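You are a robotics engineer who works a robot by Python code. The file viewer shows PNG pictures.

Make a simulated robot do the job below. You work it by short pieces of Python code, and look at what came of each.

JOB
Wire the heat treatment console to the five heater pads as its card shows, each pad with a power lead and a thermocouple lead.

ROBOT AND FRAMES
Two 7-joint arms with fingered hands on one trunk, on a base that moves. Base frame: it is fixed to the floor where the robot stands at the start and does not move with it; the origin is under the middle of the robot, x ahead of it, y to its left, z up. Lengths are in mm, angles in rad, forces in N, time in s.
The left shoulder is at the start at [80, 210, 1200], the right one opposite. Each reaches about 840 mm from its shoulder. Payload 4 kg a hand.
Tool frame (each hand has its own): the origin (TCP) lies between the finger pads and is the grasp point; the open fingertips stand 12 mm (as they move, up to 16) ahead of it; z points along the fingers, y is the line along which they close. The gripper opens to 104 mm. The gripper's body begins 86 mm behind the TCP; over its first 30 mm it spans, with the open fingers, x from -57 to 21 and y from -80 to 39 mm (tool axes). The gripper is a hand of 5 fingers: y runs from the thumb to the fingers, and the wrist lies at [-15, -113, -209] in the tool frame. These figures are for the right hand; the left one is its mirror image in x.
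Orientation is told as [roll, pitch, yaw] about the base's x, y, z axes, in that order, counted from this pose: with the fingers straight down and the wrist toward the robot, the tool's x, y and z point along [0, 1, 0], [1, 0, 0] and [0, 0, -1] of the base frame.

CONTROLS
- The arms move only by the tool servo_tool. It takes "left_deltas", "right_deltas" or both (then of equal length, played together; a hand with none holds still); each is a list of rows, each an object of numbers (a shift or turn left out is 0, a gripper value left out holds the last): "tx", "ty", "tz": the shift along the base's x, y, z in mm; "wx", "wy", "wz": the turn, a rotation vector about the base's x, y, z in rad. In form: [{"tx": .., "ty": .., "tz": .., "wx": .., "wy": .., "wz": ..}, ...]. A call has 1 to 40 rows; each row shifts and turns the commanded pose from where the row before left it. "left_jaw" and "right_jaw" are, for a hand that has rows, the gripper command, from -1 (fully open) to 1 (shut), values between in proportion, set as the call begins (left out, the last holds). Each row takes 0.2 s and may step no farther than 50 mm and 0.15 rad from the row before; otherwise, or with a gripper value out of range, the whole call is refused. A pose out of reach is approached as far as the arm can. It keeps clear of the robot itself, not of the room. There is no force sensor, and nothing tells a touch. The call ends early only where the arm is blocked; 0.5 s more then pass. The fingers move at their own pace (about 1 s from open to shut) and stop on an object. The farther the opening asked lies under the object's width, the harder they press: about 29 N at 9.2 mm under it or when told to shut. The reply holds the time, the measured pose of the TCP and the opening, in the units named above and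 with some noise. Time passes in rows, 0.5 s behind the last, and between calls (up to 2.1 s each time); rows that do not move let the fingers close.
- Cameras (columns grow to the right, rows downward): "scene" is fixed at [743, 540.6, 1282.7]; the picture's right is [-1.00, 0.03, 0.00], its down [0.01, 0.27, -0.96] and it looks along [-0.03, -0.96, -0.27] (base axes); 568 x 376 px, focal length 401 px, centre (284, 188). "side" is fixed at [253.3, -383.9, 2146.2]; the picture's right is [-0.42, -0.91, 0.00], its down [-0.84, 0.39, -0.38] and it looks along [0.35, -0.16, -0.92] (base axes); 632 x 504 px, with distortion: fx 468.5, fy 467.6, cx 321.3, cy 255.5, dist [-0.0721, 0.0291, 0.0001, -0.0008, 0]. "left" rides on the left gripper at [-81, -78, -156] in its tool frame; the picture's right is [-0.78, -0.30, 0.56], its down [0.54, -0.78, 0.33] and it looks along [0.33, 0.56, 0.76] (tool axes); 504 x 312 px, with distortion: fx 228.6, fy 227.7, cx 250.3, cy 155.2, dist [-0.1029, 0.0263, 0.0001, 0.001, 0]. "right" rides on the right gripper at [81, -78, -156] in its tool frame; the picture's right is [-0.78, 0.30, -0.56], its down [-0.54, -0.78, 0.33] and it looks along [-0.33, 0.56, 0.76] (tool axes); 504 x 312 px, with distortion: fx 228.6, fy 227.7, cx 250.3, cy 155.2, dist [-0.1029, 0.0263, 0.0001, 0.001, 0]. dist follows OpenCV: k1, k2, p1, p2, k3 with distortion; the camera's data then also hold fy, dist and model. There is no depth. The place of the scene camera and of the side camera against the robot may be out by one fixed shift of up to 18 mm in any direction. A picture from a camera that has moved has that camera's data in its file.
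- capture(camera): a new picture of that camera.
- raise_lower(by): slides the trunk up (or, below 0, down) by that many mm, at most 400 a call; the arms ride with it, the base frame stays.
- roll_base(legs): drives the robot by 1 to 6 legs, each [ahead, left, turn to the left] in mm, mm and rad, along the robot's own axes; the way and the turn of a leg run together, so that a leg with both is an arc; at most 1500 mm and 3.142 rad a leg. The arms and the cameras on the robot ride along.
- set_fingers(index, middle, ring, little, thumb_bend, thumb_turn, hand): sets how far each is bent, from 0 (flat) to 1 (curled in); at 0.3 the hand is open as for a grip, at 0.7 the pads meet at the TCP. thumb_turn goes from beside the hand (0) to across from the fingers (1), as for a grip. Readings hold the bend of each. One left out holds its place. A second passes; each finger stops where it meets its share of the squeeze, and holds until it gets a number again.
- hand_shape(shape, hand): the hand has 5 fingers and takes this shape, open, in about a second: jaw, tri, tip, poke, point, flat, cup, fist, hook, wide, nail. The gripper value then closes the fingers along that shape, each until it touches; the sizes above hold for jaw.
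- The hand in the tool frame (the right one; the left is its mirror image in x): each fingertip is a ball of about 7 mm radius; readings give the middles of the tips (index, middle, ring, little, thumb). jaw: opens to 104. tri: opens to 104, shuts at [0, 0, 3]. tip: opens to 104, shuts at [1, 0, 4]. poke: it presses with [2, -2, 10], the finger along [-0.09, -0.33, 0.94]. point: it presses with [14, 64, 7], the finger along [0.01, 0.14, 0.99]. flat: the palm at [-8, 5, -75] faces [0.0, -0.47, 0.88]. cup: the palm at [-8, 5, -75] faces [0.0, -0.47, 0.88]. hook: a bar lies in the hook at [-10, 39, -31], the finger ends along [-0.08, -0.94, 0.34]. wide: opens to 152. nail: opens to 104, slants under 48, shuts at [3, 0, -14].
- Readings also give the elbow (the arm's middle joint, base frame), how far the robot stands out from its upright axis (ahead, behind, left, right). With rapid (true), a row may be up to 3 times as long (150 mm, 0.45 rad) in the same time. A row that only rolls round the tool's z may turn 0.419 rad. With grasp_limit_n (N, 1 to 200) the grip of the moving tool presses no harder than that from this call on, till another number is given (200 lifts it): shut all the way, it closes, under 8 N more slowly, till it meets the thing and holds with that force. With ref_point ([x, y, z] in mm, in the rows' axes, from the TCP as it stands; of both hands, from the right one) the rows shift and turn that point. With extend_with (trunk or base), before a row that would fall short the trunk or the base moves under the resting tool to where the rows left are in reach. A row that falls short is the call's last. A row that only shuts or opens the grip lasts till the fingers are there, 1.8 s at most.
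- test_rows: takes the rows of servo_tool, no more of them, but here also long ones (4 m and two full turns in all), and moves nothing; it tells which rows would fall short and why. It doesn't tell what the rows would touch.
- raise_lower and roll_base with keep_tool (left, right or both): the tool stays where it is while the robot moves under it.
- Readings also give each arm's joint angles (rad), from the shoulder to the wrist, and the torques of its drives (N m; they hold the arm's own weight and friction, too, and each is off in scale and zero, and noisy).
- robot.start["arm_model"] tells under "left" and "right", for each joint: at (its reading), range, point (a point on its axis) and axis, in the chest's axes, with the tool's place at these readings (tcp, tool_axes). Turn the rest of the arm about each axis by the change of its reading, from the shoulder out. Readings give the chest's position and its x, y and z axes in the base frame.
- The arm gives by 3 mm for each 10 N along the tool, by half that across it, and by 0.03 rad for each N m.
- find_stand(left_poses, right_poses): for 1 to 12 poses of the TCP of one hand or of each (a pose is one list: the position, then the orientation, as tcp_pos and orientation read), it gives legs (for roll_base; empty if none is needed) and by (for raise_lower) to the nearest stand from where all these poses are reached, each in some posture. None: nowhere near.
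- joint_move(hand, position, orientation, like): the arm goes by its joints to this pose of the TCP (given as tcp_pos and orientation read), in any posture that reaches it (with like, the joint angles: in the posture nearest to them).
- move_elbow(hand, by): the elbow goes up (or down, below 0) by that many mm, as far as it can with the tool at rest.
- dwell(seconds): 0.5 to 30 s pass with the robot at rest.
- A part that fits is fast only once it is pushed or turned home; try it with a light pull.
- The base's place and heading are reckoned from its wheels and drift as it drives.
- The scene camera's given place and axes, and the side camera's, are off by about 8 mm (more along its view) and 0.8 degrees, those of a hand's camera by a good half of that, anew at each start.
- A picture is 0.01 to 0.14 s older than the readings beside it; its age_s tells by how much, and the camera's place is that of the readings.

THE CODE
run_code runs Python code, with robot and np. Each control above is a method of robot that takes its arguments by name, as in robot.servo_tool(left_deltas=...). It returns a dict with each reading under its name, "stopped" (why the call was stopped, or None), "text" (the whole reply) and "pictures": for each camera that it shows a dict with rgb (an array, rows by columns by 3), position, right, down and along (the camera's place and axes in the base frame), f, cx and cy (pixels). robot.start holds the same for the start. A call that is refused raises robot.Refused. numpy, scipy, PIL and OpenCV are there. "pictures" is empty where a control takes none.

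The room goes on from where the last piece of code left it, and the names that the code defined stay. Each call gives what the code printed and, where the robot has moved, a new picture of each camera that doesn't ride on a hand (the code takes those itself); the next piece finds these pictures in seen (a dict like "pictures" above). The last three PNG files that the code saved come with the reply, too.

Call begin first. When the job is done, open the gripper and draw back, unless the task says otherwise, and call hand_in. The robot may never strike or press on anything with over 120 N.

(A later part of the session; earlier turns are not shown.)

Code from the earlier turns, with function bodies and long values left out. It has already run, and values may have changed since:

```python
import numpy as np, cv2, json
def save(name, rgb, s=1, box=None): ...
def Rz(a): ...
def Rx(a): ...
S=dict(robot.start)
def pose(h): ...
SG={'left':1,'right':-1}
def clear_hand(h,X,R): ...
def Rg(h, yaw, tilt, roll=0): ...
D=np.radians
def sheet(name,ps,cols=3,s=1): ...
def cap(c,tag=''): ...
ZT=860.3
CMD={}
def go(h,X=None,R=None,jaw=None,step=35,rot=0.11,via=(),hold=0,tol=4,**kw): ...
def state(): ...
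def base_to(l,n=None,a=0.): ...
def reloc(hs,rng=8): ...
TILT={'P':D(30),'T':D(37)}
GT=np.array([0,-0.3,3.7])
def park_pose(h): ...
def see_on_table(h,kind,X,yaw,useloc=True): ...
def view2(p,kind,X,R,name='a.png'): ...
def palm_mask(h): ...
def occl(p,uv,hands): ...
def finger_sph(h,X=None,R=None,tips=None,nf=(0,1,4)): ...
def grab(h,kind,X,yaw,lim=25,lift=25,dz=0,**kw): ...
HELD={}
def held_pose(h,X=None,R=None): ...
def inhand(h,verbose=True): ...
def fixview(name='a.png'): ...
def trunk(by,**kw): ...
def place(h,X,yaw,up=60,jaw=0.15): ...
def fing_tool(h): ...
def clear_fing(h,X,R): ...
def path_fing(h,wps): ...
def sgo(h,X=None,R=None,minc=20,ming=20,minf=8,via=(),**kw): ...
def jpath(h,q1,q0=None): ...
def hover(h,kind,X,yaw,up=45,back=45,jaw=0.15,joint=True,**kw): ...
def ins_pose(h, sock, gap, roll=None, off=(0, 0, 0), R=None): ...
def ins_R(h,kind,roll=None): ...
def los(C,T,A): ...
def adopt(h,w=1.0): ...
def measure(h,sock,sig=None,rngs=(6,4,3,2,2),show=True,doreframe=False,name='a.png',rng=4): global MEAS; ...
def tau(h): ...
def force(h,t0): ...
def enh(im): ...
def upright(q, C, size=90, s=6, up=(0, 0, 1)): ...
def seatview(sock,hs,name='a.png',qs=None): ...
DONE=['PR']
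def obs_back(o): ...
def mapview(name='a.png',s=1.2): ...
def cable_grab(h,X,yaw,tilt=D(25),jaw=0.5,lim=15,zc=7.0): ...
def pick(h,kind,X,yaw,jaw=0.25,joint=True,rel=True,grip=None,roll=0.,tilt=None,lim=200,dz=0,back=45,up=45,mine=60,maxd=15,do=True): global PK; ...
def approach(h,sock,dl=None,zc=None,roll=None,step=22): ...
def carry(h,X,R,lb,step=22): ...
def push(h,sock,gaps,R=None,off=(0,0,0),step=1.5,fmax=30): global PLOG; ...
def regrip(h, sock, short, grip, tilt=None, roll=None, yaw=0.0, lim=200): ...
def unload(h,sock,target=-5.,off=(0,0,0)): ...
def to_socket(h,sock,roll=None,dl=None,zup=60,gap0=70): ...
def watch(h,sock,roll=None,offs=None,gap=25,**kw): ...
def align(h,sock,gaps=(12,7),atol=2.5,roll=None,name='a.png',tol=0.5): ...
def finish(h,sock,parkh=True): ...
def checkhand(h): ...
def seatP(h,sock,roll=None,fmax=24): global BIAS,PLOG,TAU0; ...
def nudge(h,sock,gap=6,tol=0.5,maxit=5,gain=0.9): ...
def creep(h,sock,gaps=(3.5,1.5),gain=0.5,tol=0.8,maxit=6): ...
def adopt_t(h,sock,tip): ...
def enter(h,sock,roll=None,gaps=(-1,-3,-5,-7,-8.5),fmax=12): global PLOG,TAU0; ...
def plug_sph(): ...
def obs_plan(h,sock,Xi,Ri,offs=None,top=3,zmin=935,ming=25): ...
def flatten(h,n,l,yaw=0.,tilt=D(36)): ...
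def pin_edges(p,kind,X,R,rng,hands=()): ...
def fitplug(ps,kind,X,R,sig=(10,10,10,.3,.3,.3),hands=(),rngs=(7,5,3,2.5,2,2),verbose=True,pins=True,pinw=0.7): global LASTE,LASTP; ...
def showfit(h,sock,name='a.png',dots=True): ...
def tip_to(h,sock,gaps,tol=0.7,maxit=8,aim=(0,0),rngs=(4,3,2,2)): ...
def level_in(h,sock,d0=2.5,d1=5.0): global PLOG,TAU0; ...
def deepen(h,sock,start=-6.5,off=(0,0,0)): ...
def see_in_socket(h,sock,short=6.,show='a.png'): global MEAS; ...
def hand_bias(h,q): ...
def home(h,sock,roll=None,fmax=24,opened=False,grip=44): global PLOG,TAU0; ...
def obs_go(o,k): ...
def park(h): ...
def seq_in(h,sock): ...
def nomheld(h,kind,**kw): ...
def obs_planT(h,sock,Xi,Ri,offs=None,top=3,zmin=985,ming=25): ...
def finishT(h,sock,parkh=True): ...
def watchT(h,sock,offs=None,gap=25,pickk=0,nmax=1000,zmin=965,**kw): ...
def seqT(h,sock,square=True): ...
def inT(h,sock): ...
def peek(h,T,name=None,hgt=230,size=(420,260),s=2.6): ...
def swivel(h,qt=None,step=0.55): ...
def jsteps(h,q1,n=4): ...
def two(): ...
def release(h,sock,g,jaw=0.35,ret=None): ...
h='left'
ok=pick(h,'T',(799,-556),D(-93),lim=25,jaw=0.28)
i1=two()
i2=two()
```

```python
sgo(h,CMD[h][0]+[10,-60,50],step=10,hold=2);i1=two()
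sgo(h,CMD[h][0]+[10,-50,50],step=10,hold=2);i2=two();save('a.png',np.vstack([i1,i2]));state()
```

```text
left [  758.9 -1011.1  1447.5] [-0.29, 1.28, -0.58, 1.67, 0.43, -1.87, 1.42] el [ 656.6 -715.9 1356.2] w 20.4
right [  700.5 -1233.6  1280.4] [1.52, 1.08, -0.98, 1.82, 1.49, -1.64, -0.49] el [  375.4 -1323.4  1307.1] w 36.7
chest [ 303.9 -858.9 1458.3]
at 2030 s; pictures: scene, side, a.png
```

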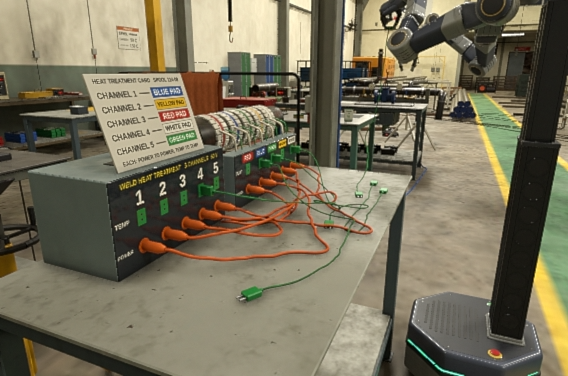

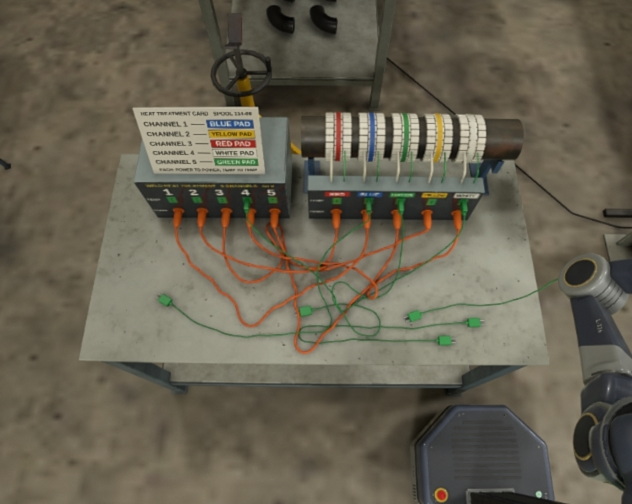

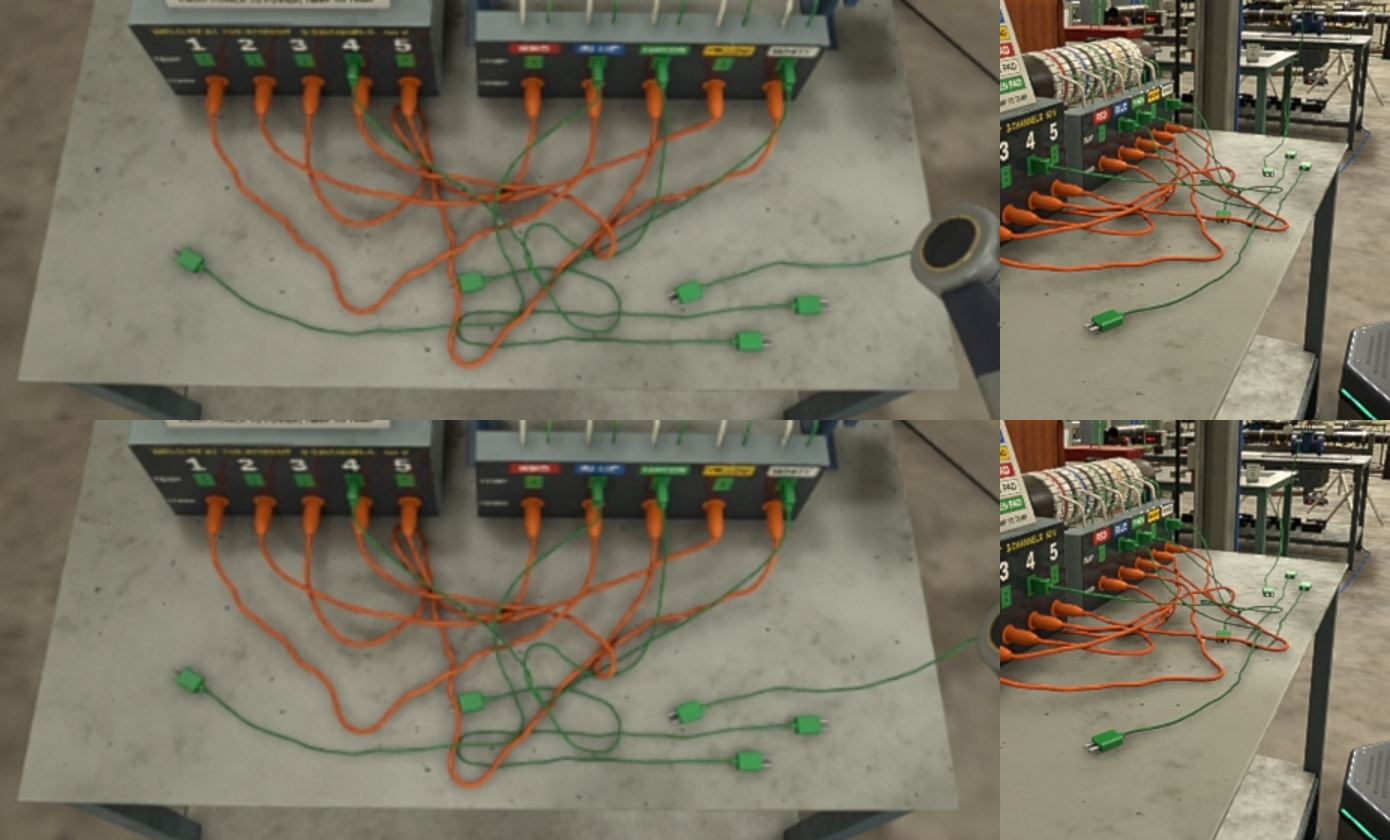

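```python
sock='T3'
sgo(h,(790,-800,1400),Rg(h,D(-60),TILT['T']),step=20);base_to(-500,n=300);i1=two()
sgo(h,(830,-420,1340),Rx(-D(30))@Rg(h,D(-30),TILT['T']),step=20);base_to(-250,n=310);trunk(-100);base_to(-60);trunk(-100);i2=two();save('a.png',np.vstack([i1,i2]));state()
```

```text
base [309.81, -498.656, -0.004] dt 3.7
base [302.165, -251.781, -0.007] dt 3.3
base [320.551, -57.183, -0.012] dt 3.3
left [ 850.6   17.6 1141.2] [0.31, 0.82, -0.7, 2.04, 0.27, -1.88, 2.11] el [ 605.6  225.6 1039.9] w 19.8
right [ 721.  -435.4 1080.4] [1.51, 1.07, -0.98, 1.82, 1.49, -1.65, -0.49] el [ 393.1 -525.4 1108.6] w 36.7
chest [ 326.4  -58.3 1258. ]
at 2052 s; pictures: scene, side, a.png
```

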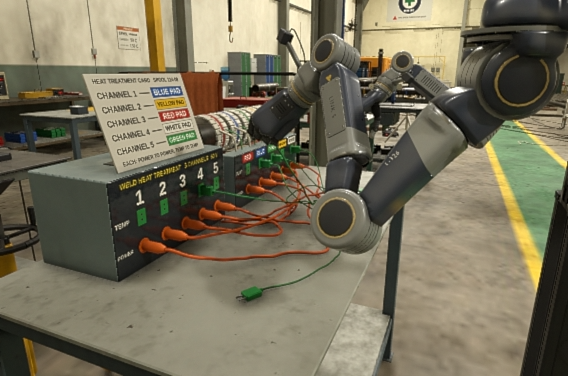

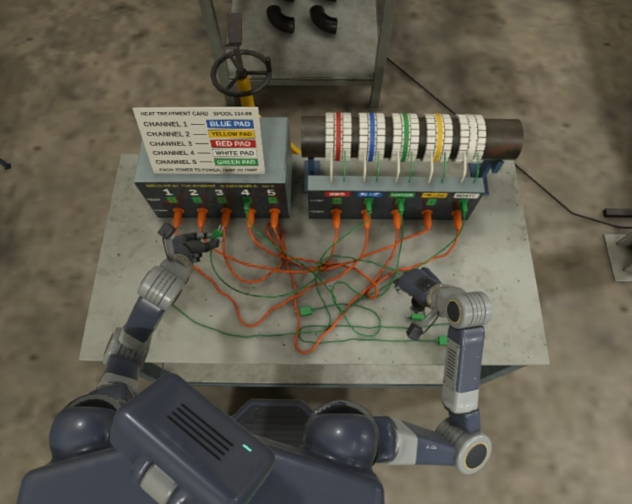

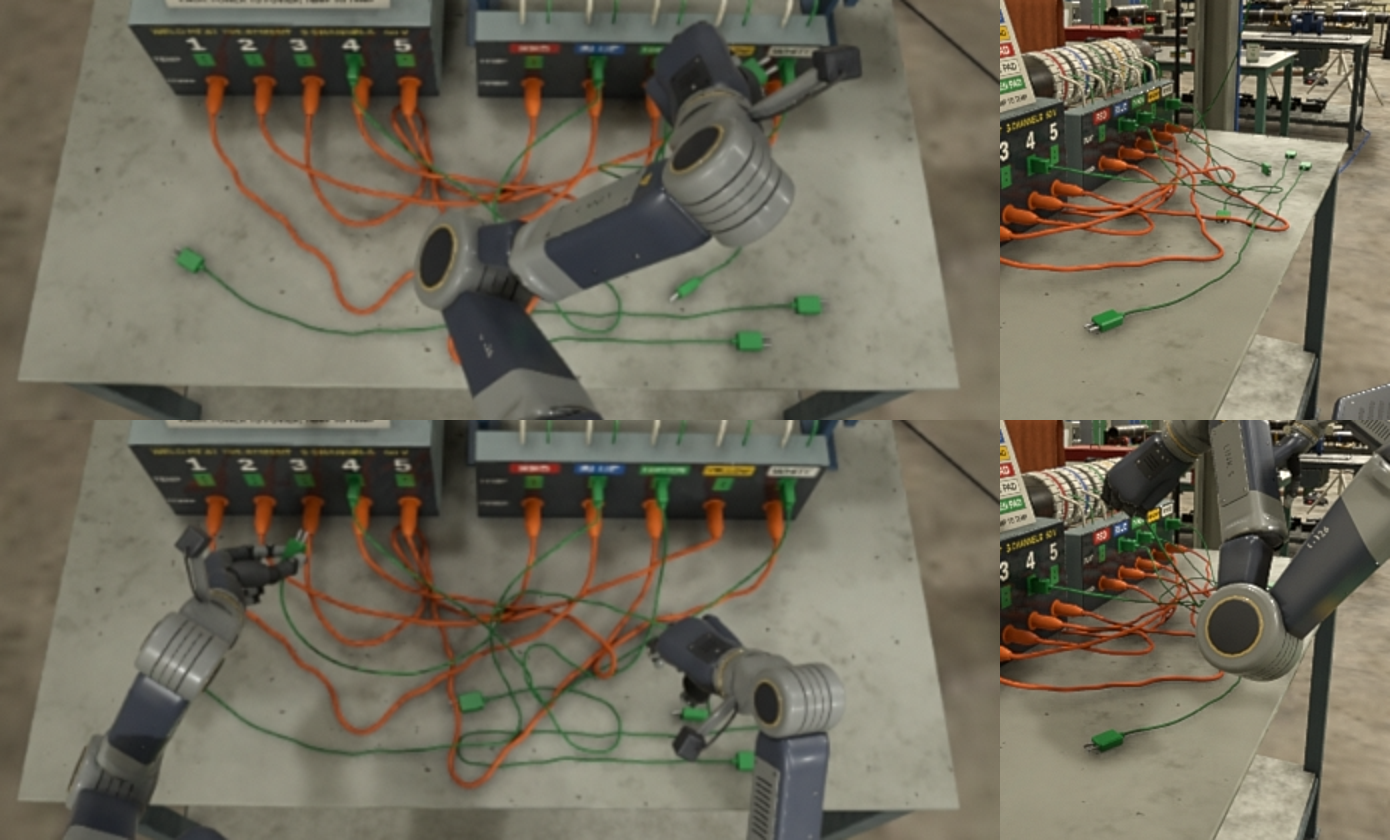

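```python
to_socket(h,sock,dl=-30,zup=40);watchT(h,sock,zmin=990);sheet('p.png',MEAS['qs'],2,1.5)
```

```text
base [321.684, 88.383, -0.011] dt 2.8
loc2 left 11  med 0.14 max 0.41 [-8.1  4.8 -0.7] [ 0.5 -2.3  6.6]
reframe [ 6.5 -5.7  0.2] yaw -0.0046
[ 910.3  -21.8 1007.9] q=[0.49, 1.15, -0.98, 0.86, 1.5, -1.45, 0.74] m=0.55 cl=123 cb=157 el=[623.0, -263.0, 1125.0] c 64 g 35 [ -78. -150.  210.] (300, 70)
loc2 left 9  med 0.12 max 0.43 [-0.7 -0.3 -0.4] [ 0.8 -2.   2.1]
loc2 right 11  med 0.15 max 0.51 [0.2 1.3 0.9] [1.1 0.9 0.1]
reframe [ 0.1 -0.8 -0.1] yaw -0.0008
loc [(5, [0.8, -0.8, 0.4]), (8, [0.1, 1.8, 1.0])] reframe [-0.4 -0.7 -0.2] yaw 0.0002
TIP [-25.9  -2.2   3.6] yaw 3.8 pitch 2.7 roll 1.3 hand-cmd [-0.6 -3.9  0.2] edges [49, 36] w 19.9
at 2067 s; pictures: scene, side, a.png, p.png
```

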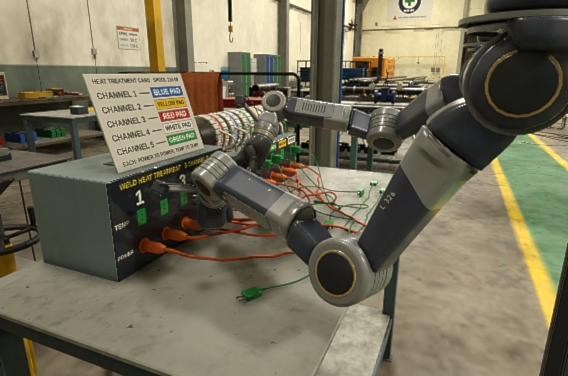

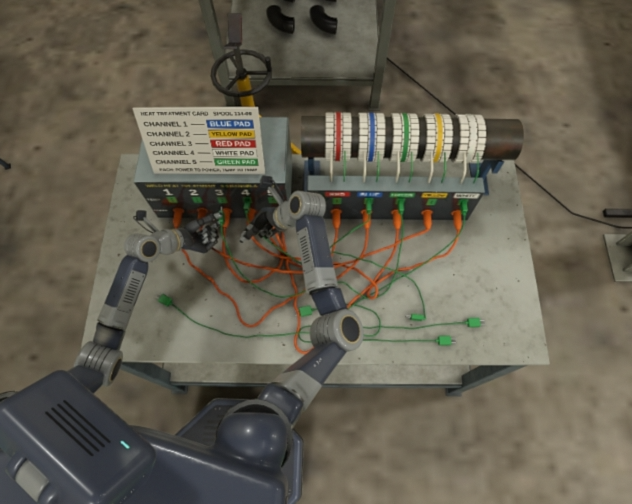

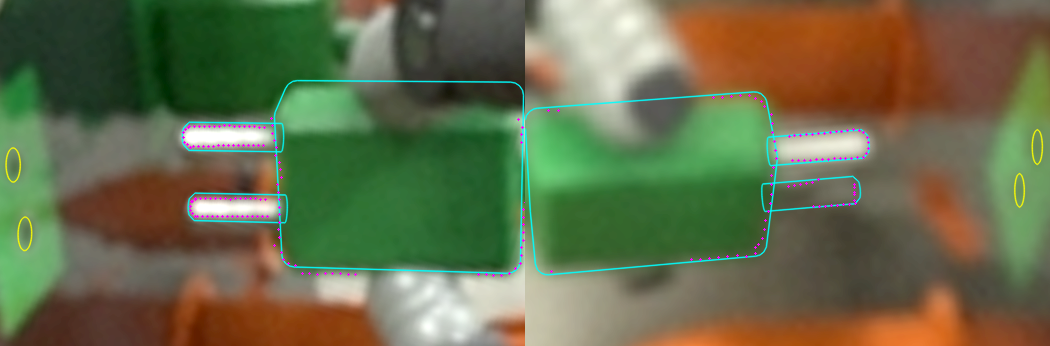

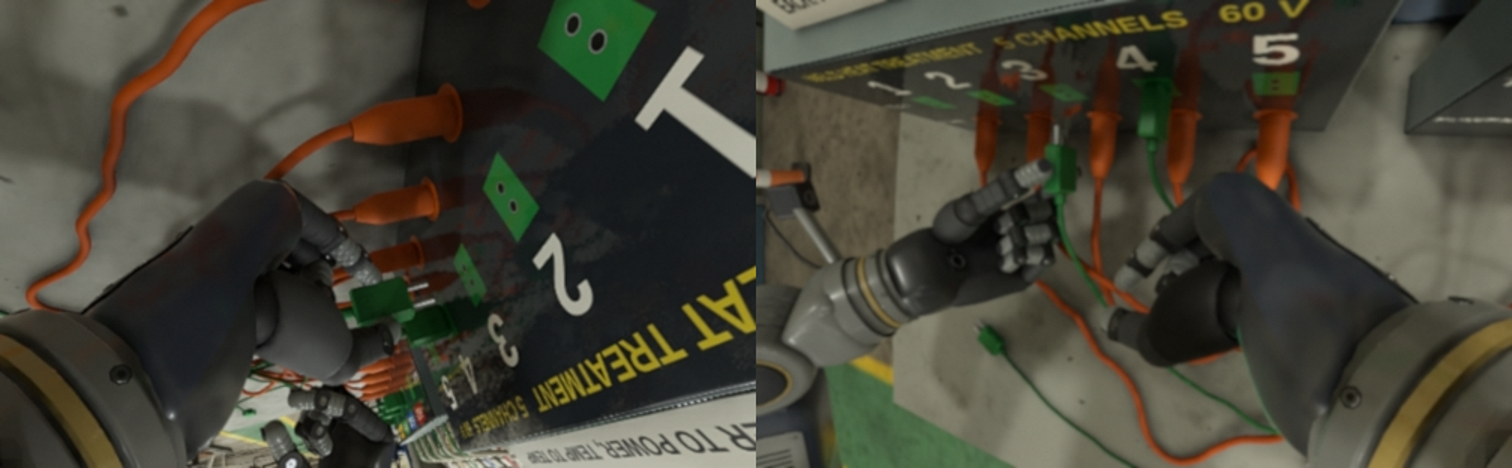

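```python
def lineT(h,sock,w=0.8):
    adopt(h,w);X,R=ins_pose(h,sock,18);print('clear at seat %.0f'%clear_hand(h,*ins_pose(h,sock,-14)))
    sgo(h,X,R,step=5,rot=0.05,hold=3,minc=3,minf=2);measure(h,sock,show=False)
    tip_to(h,sock,(11,6,3),tol=0.6,maxit=5);showfit(h,sock,'a.png')
lineT(h,sock)
```

```text
clear at seat 12
loc [(2, [-1.1, -1.9, -0.2]), (7, [-0.1, 1.0, 0.6])] TIP [-18.7   1.9   0.5] yaw 1.7 pitch -0.4 roll 1.4 hand-cmd [-1.3 -2.   0.8] edges [53, 36] w 19.9
loc [(2, [-0.1, -2.2, 0.1]), (7, [-0.1, 1.0, 0.6])] TIP [-11.1  -0.4  -0.6] yaw 1.5 pitch -0.9 roll 1.6 hand-cmd [-0.6 -3.   0.5] edges [55, 36] w 19.9
loc [(2, [-0.6, -2.1, 0.9]), (7, [-0.1, 1.0, 0.6])] TIP [-6.1 -0.1 -1.7] yaw 1.8 pitch -2.5 roll 1.3 hand-cmd [-0.6 -3.1 -0. ] edges [56, 38] w 20.1
loc [(2, [-1.0, -1.3, 0.1]), (7, [-0.1, 1.0, 0.6])] TIP [-3.3  1.  -1.7] yaw 1.8 pitch -2.9 roll 2.7 hand-cmd [-0.7 -2.4 -0.8] edges [54, 39] w 19.8
loc [(3, [-0.6, -0.3, 0.3]), (8, [-0.1, 1.0, 0.6])] TIP [-3.5  0.8  1.7] yaw 2.3 pitch 1.1 roll 1.9 hand-cmd [-0.9 -2.2 -0.6] edges [54, 37] w 19.7
loc [(2, [-1.3, -1.5, -0.6]), (8, [-0.1, 1.0, 0.6])] TIP [-2.7  0.2 -0.5] yaw 1.3 pitch -1.0 roll -0.8 hand-cmd [-1.1 -1.4 -0.4] edges [55, 36] w 19.1
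at 2074 s; pictures: scene, side, a.png
```

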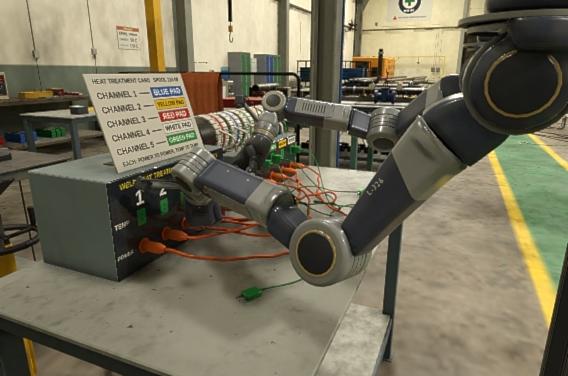

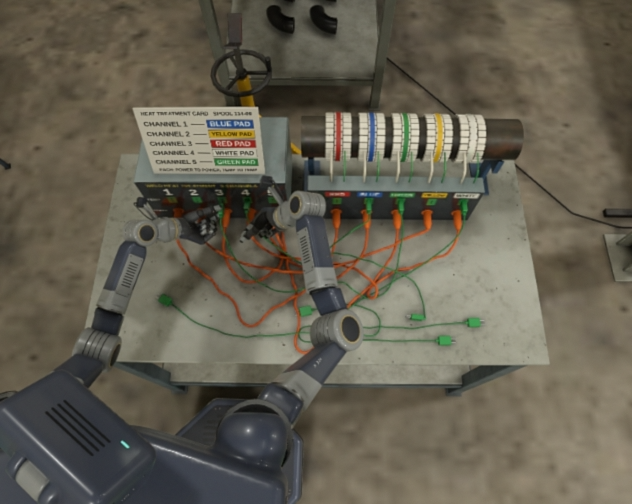

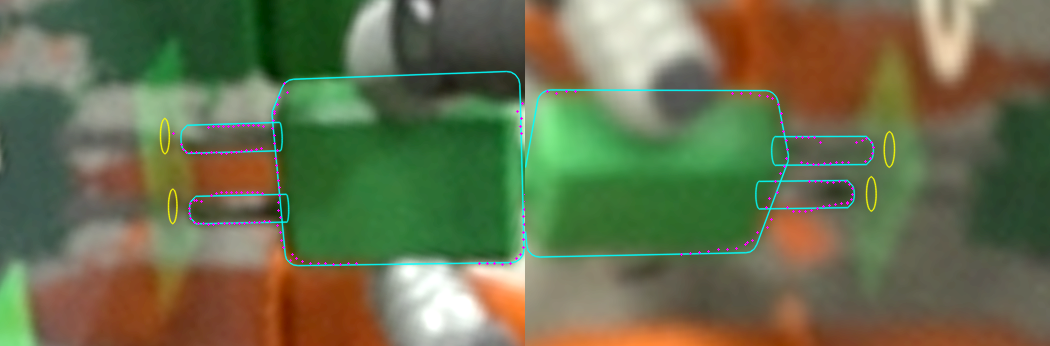

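```python
print(inT(h,sock))
```

```text
depth:dev/F 0:1.0/1(-1,-1) 2:0.9/1(-0,0) 4:-0.5/3(-1,0) 6:0.3/3(-0,-0) 8:-1.3/5(-2,-1) w 16.6 [[0.4, 14.3, 4.1], [-1.1, -17.5, 1.9]]
loc [(1, [-0.2, -0.4, 1.3]), (7, [-0.1, 1.0, 0.6])] TIP [ 6.2  0.1 -0.5] yaw 1.3 pitch -2.2 roll -2.5 hand-cmd [0. 0. 0.] edges [48, 44] w 16.6
depth:dev/F 10:-1.1/6(-1,-0) 11:-1.6/7(-2,-0) 12:-1.7/8(-2,0) 14:-2.7/9(-1,1) 16:-5.5/11(-2,0) 17:-2.6/9(-2,-0) 18:-3.3/9(-1,1) 20:-4.3/13(-2,-0) 22:-5.4/16(-3,-0) LIMIT w 17.9 [[-0.6, 15.0, 4.7], [1.5, -17.5, 2.4]]
in socket: face [-0.7 -0.2  0.7] tail [-25.7   0.4   0.6] edges [27, 16]
True
at 2086 s; pictures: scene, side, a.png, b.png
```

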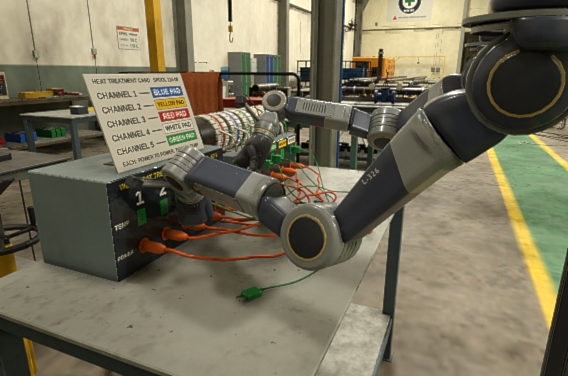

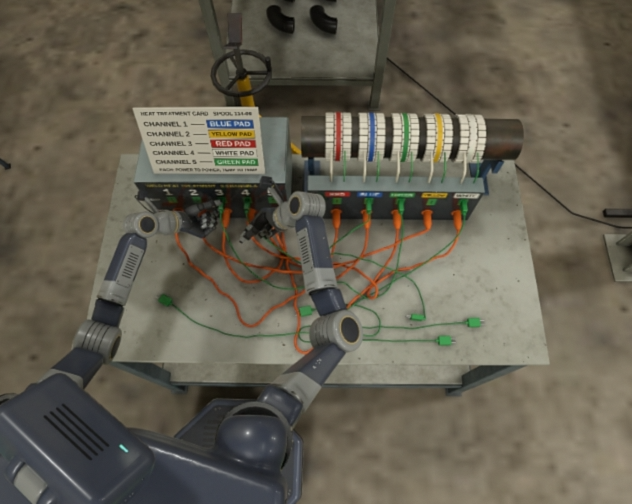

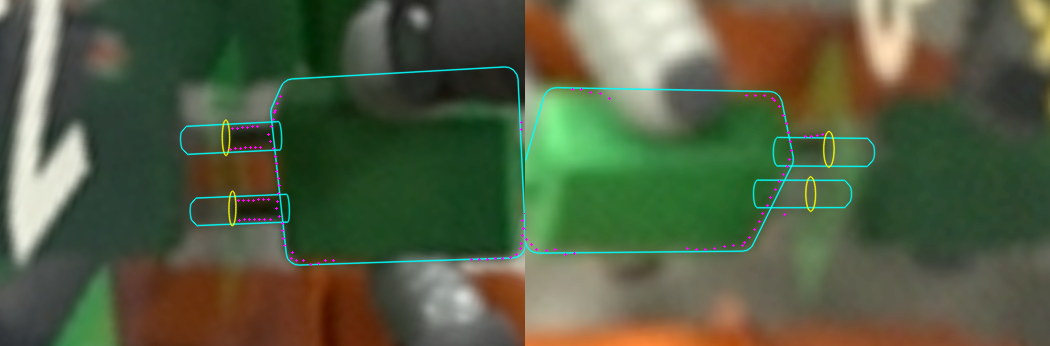

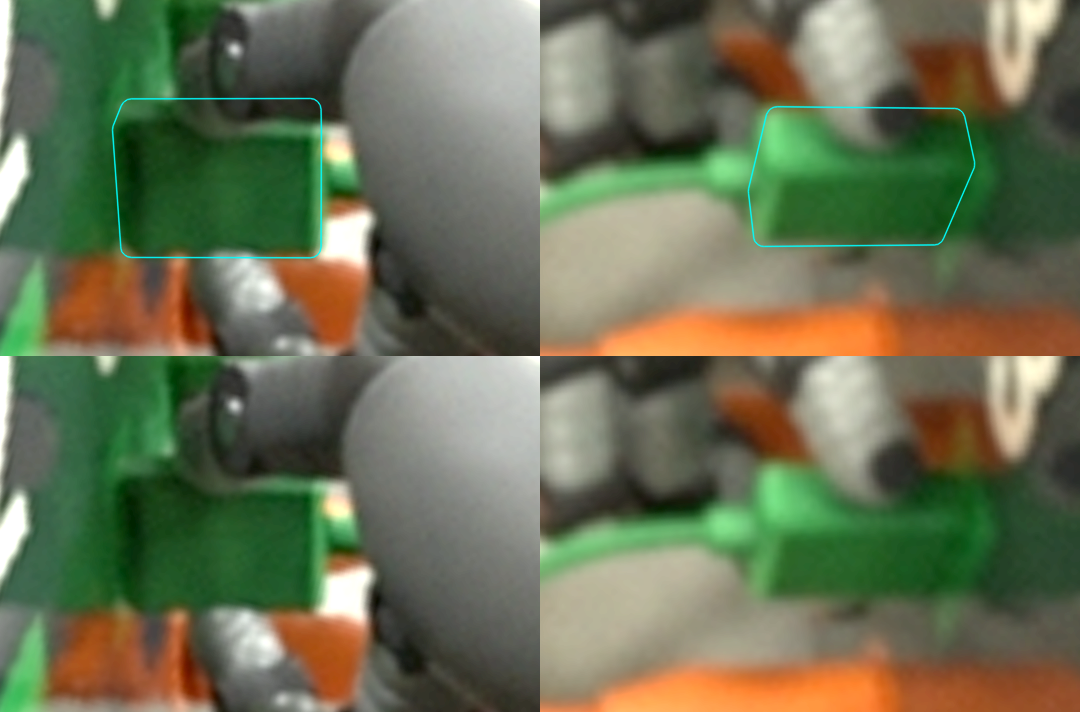

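```python
finishT(h,sock);print(DONE);base_to(-330,n=290);mapview('a.png')
p,im=peek('right',(745,-480),'p.png',hgt=240,size=(300,200),s=3)
```

```text
pulled with 3.5 N at 10.9 dev [ 1.6 -0.6  0.1]
['PR', 'PG', 'P5', 'PW', 'P4', 'P3', 'P2', 'PY', 'PB', 'P1', 'TW', 'T4', 'TG', 'TB', 'T3']
base [286.235, -327.58, -0.018] dt 3.3
at 2109 s; pictures: scene, side, b.png, a.png, p.png
```

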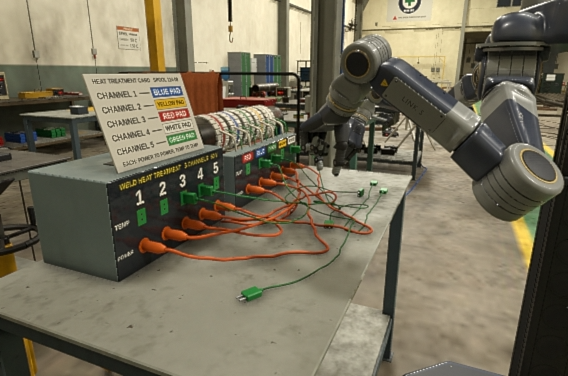

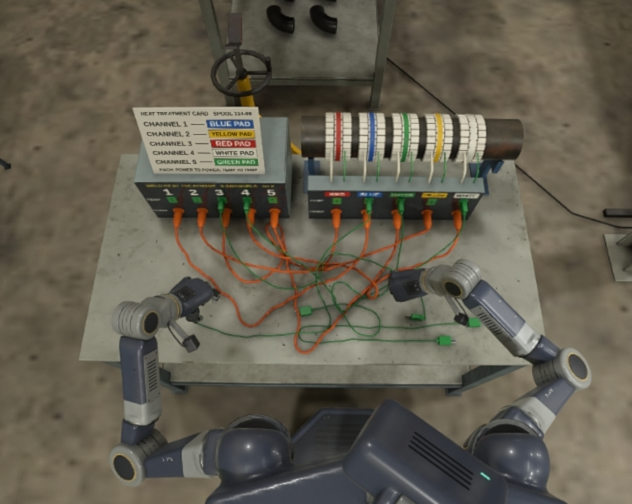

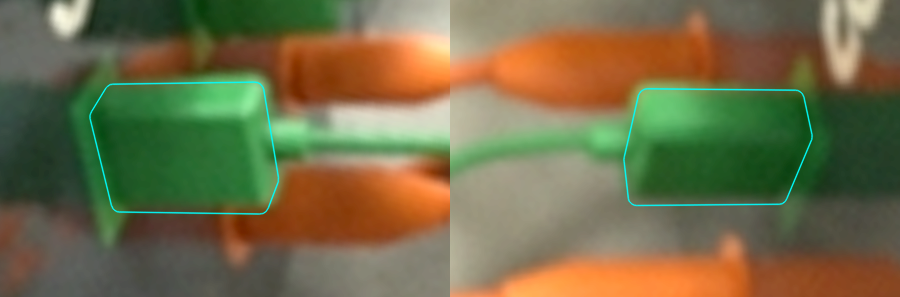

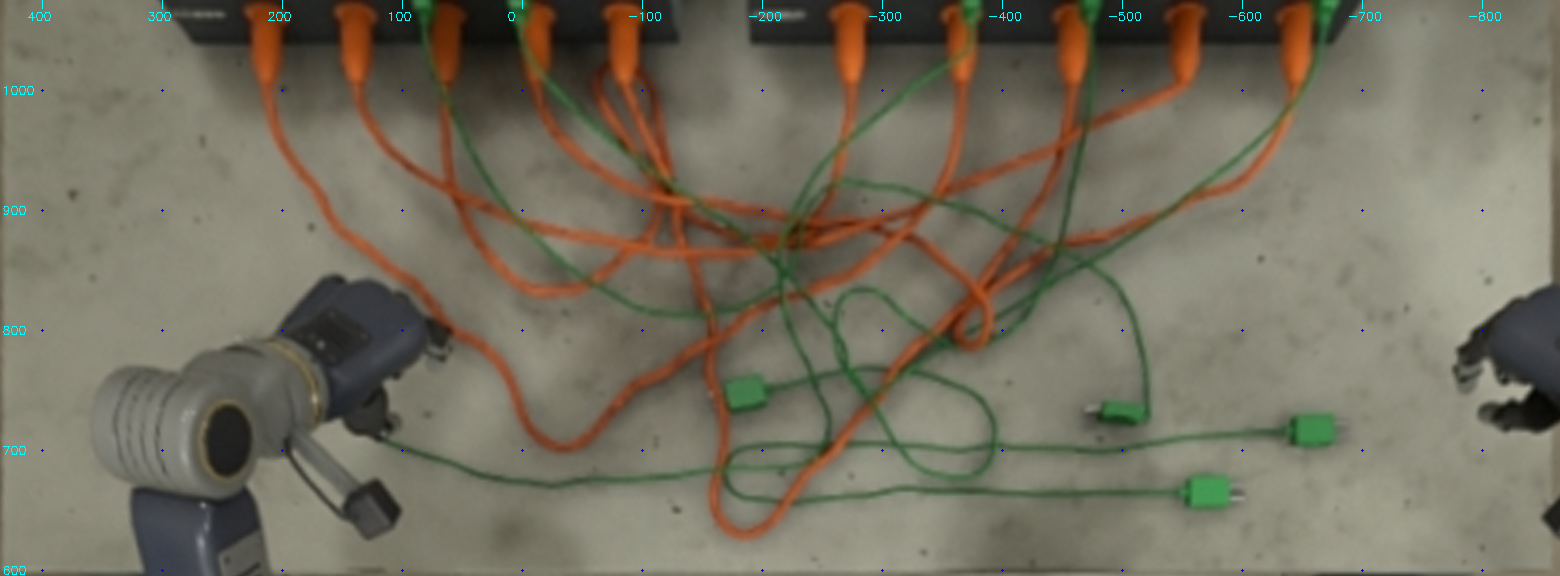

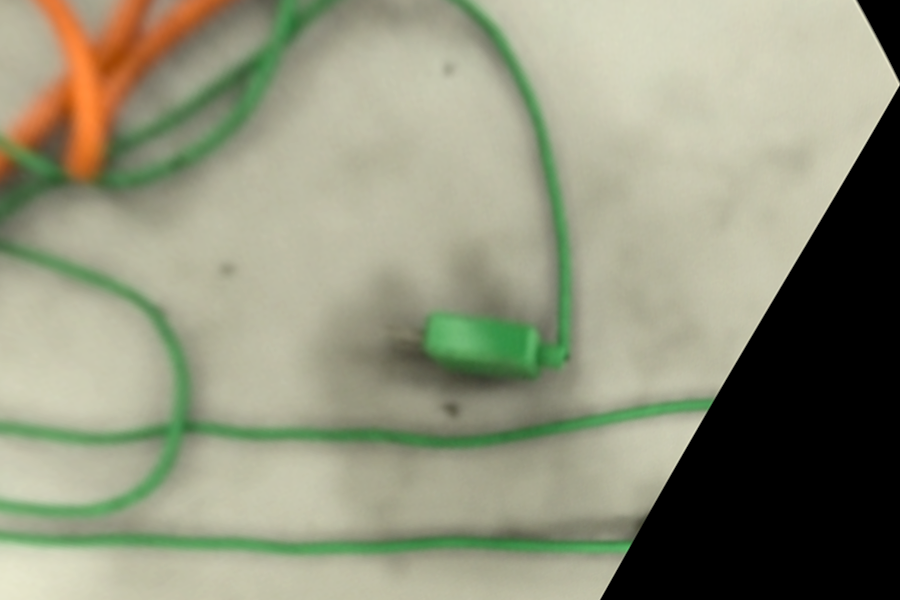

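```python
h='right';sock='TR'
sgo(h,CMD[h][0]+[-30,0,60]);park(h);base_to(-470,n=260)
hover(h,'T',(733,-482),D(86),jaw=0.35,tilt=D(30),up=50);reloc([h]);p=cap(h)
RU=Rx(-SG[h]*D(90))
Xp,Rp=fitplug([p],'T',(733,-482,ZT+12.3),Rz(D(86))@RU,sig=(10,0.4,10,.15,.3,.03),hands=[finger_sph(h)],rngs=(10,7,5,3,2,2))
print(Rp.round(3));view2(p,'T',Xp,Rp);state()
```

```text
base [261.925, -473.681, 0.002] dt 2.4
q=[1.22, 0.17, -1.43, 1.87, 0.38, -1.1, 0.5] m=0.65 cl=149 cb=42 el=[338.0, -732.0, 962.0]
loc2 right no match
reloc failed
fit [ 728.8 -478.4  872.5] axis [0.146, 0.989, -0.017] [76] [29]
[[ 0.1  0.   1. ]
 [ 1.   0.  -0.1]
 [-0.   1.  -0. ]]
left [ 656.1  -95.2 1080.1] [1.56, 1.09, -1.01, 1.83, 1.51, -1.63, -0.48] el [ 330.1   -1.4 1110.7] w 36.3
right [ 729.6 -546.1  920.9] [1.17, 0.5, -1.61, 1.91, 0.45, -1.05, 0.85] el [ 378.8 -825.9  997. ] w 30.0
chest [ 262.9 -472.1 1257.8]
at 2120 s; pictures: scene, side, a.png
```

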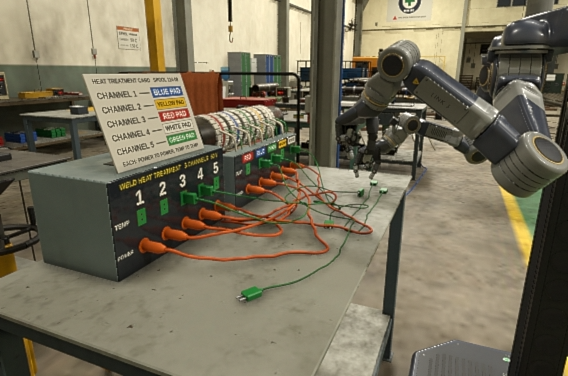

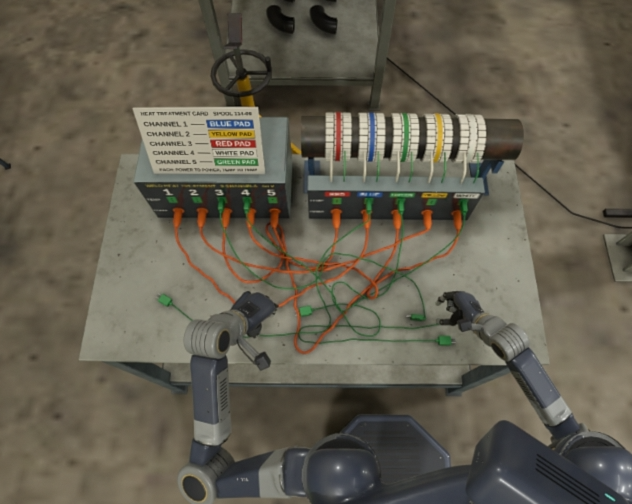

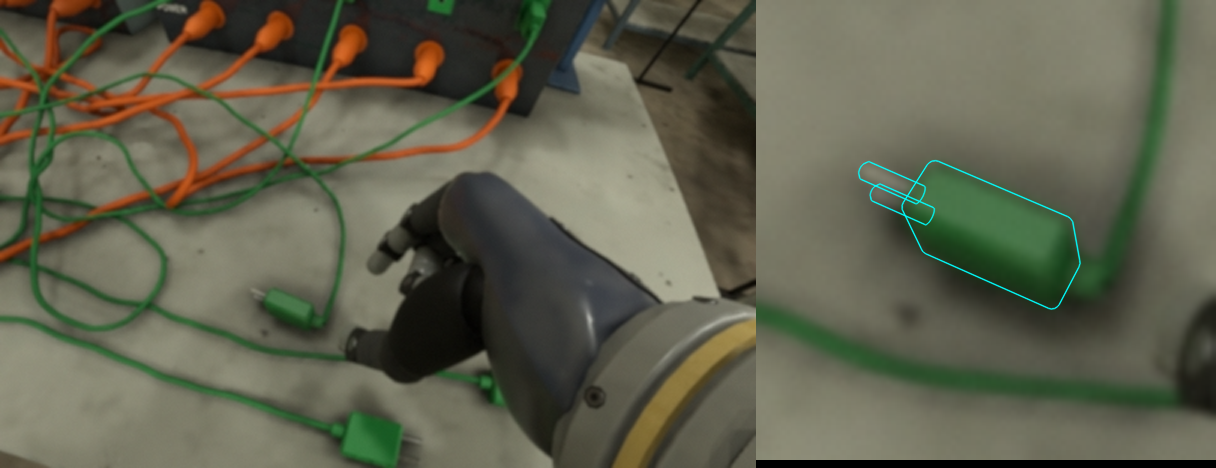

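```python
yaw=np.arctan2(Rp[1,0],Rp[0,0]);R=Rg(h,yaw,D(30));G=np.array([Xp[0],Xp[1],ZT+13.0])-Rz(yaw)[:,0]*18;Xg=G-R@GT
go(h,jaw=0.42,hold=3);go(h,Xg+[0,0,35],R,hold=1);go(h,Xg,R,step=8,hold=2);print('down err',pose(h)[0]-Xg,S[h+'_gripper_width'])
i0=cv2.resize(cap(h)['rgb'],None,fx=1.3,fy=1.3)
go(h,jaw=1,hold=6,grasp_limit_n=25);print('width',S[h+'_gripper_width'],[S[h+'_fingertips'][i] for i in(0,1,4)])
go(h,Xg+[0,0,30],R,step=8,hold=1);print('width',S[h+'_gripper_width'],[S[h+'_fingertips'][i] for i in(0,1,4)])
HELD[h]=('T',R.T@(np.array([Xp[0],Xp[1],ZT+12.3])-Xg),R.T@Rz(yaw)@RU)
im,_,_=inhand(h);sheet('p.png',[i0,im],2);print(ins_R(h,'T').round(2))
```

```text
down err [-0.6  0.2 -0.1] 28.8
width 3.9 [[0.6, 9.5, 3.6], [-7.9, -2.5, -58.9], [0.2, -12.2, 3.6]]
width 3.9 [[0.6, 9.5, 3.6], [-7.9, -2.5, -58.9], [0.2, -12.2, 3.6]]
in hand: shift [-0.9  0.4 -2.2] turn deg [-1.7  2.3 -1.7] edges 43 w 3.9
[[ 0.9 -0.   0.5]
 [-0.  -1.   0. ]
 [ 0.5  0.  -0.9]]
at 2127 s; pictures: scene, side, p.png
```

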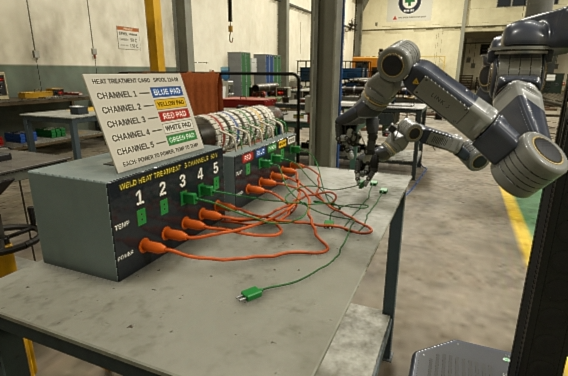

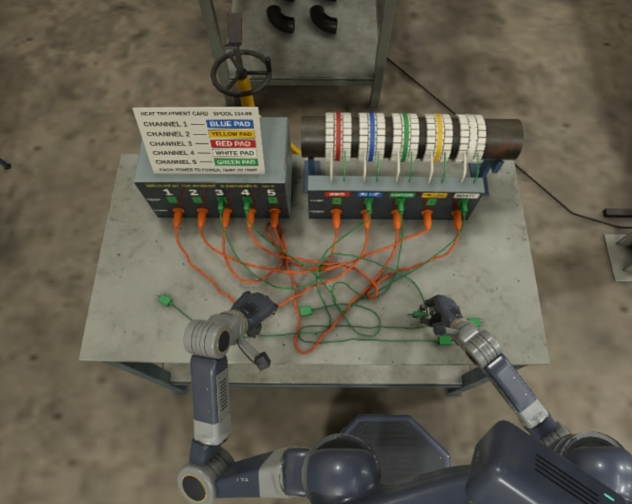

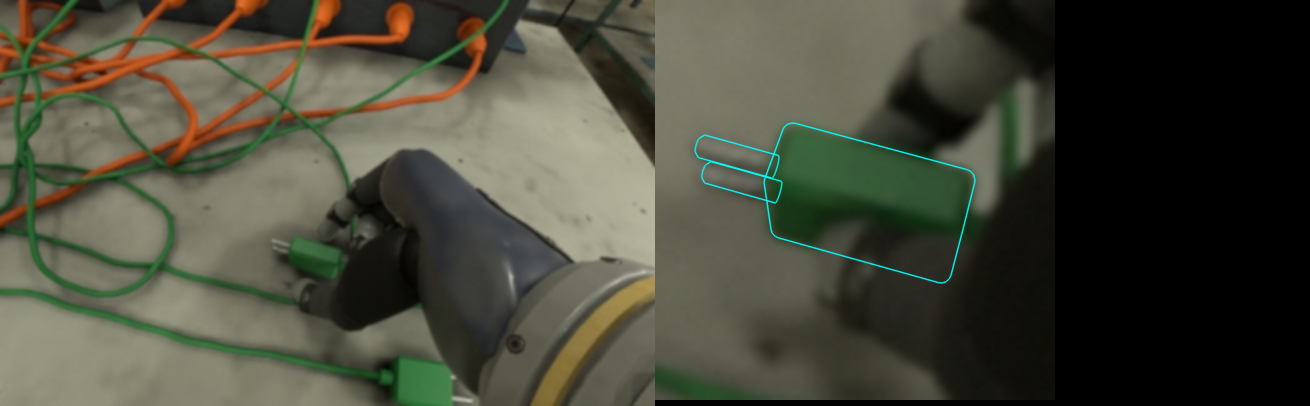

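```python
sgo(h,(790,-500,980),Rg(h,D(70),D(30)),step=15);state()
sgo(h,(820,-520,1030),Rg(h,D(45),D(30)),step=15)
to_socket(h,sock,dl=200,zup=40);reloc([h],rng=14);state();save('a.png',two());im,_,_=inhand(h);sheet('p.png',[cv2.resize(cap(h)['rgb'],None,fx=1.3,fy=1.3),im],2)
Xi,Ri=ins_pose(h,sock,-15);c=obs_plan(h,sock,Xi,Ri,top=5,zmin=990)
```

```text
left [ 656.2  -95.1 1080. ] [1.56, 1.09, -1.0, 1.83, 1.51, -1.63, -0.48] el [ 330.3   -0.6 1110.3] w 36.3
right [ 791.7 -500.6  978.2] [0.53, 0.65, -1.18, 1.82, 0.2, -1.34, 1.36] el [ 484.4 -787.3 1015.6] w 3.9
chest [ 263.9 -471.4 1257.7]
base [319.412, -338.734, 0.001] dt 2.7
base [321.185, -206.352, 0.001] dt 2.3
base [321.383, -71.292, 0.005] dt 2.5
loc2 right 3 LR LB tp med 0.05 max 0.08 [ 2.1 -0.6  0.9] [-4.2  0.4  1.6]
reframe [-2.1  1.2 -0.4] yaw 0.0000
left [ 716.6  306.9 1080.9] [1.56, 1.09, -1.0, 1.83, 1.51, -1.63, -0.48] el [ 387.8  399.6 1111. ] w 36.3
right [ 952.7 -273.7  988.5] [0.21, 0.87, -0.84, 1.3, -0.2, -1.83, 2.15] el [ 615.8 -341.1 1055.2] w 3.5
chest [ 327.2  -70.1 1259.3]
in hand: shift [-0.4 -0.2 -2.1] turn deg [-0.6  1.2  0.9] edges 50 w 3.5
0.62 [ 859.4 -178.5  991.8] q=[0.44, 0.55, -1.13, 1.29, 1.7, -0.62, 1.54] m=1.16 cl=92 cb=78 el=[531.0, 223.0, 998.0] c 62 g 37 [-140.  290.   50.] (340, 100)
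0.63 [ 855.5 -135.8 1005.8] q=[0.49, 0.62, -1.14, 1.08, 2.23, -0.88, 0.84] m=0.63 cl=60 cb=92 el=[543.0, 237.0, 1009.0] c 59 g 50 [-120.  330.   50.] (300, 70)
0.62 [ 870.8 -165.9  997.3] q=[0.4, 0.66, -1.05, 1.25, 1.57, -0.82, 1.57] m=1.19 cl=104 cb=92 el=[560.0, 228.0, 1016.0] c 74 g 36 [-110.  290.   90.] (340, 100)
0.62 [ 860.6 -137.3 1008.4] q=[0.57, 0.63, -1.19, 1.27, 1.89, -0.81, 1.55] m=0.97 cl=104 cb=100 el=[537.0, 250.0, 1011.0] c 78 g 46 [-120.  330.   50.] (340, 100)
0.63 [ 852.8 -167.3  994.4] q=[0.44, 0.6, -1.11, 1.2, 1.87, -0.73, 0.91] m=0.99 cl=90 cb=86 el=[543.0, 228.0, 1006.0] c 61 g 40 [-140.  290.   90.] (300, 70)
at 2144 s; pictures: scene, side, a.png, p.png
```

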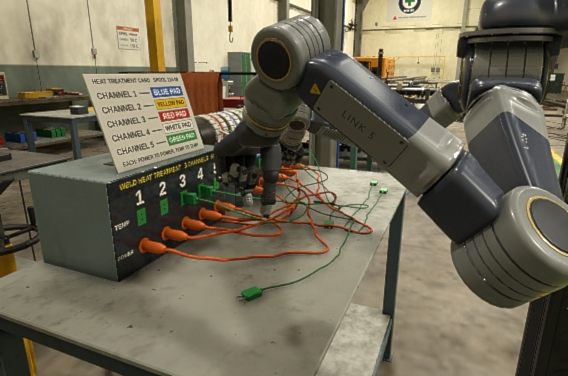

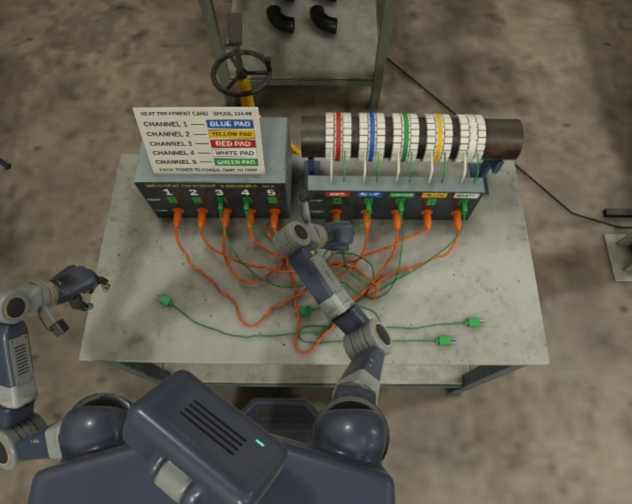

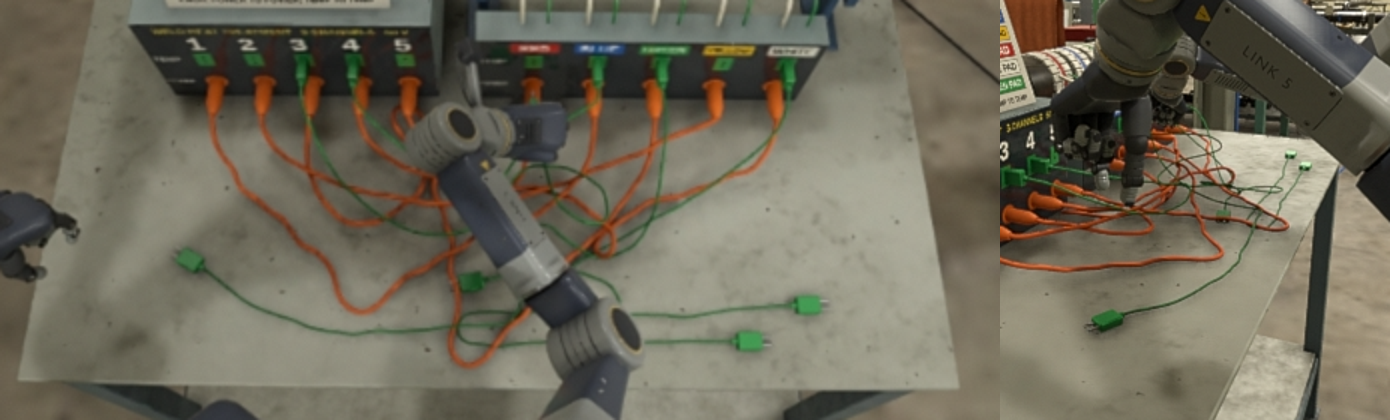

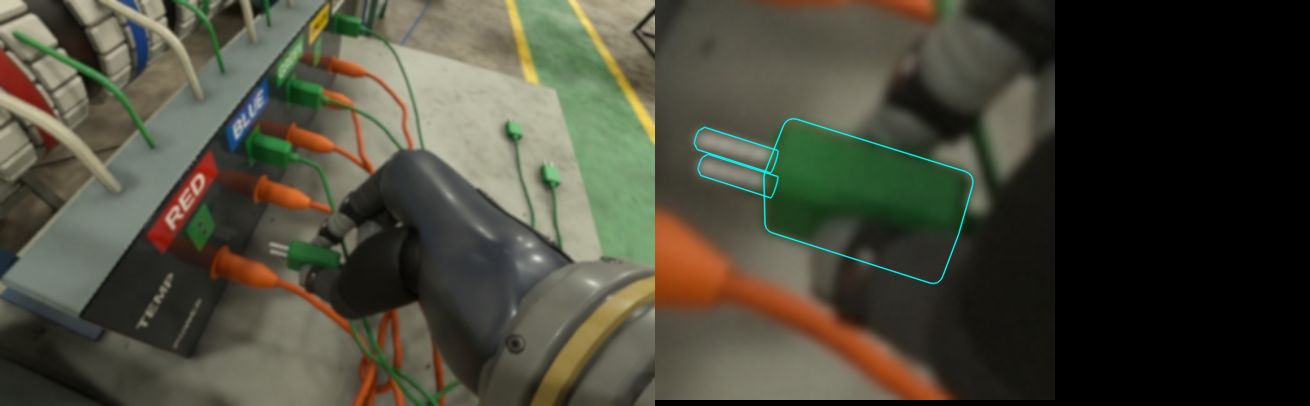

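```python
obs_go('left',c[2]);reloc([h,'left'],rng=10)
X,R=ins_pose(h,sock,25);sgo(h,X,R,step=10,hold=2,minc=10)
measure(h,sock,doreframe=True,rng=5,sig=(4,5,3,.08,.1,.2),rngs=(8,6,4,3,2,2));sheet('p.png',MEAS['qs'],2,1.5)
```

```text
loc2 right 3 LR LB tp med 0.04 max 0.07 [-1.3  0.6 -0.8] [-2.3  2.1  1.3]
loc2 left 3 LR LB LG med 0.03 max 0.05 [-1.1 -0.8 -0.7] [-0.8  0.4  0.8]
reframe [1.2 0.2 0.2] yaw 0.0000
loc [(3, [-0.7, 1.4, -0.8]), (3, [-0.1, -0.2, -0.4])] reframe [ 0.2 -0.5  0.1] yaw 0.0000
TIP [-25.9   1.3   3.8] yaw -4.6 pitch 2.7 roll -1.7 hand-cmd [-1.   0.6  0.7] edges [49, 40] w 3.6
at 2153 s; pictures: scene, side, a.png, p.png
```

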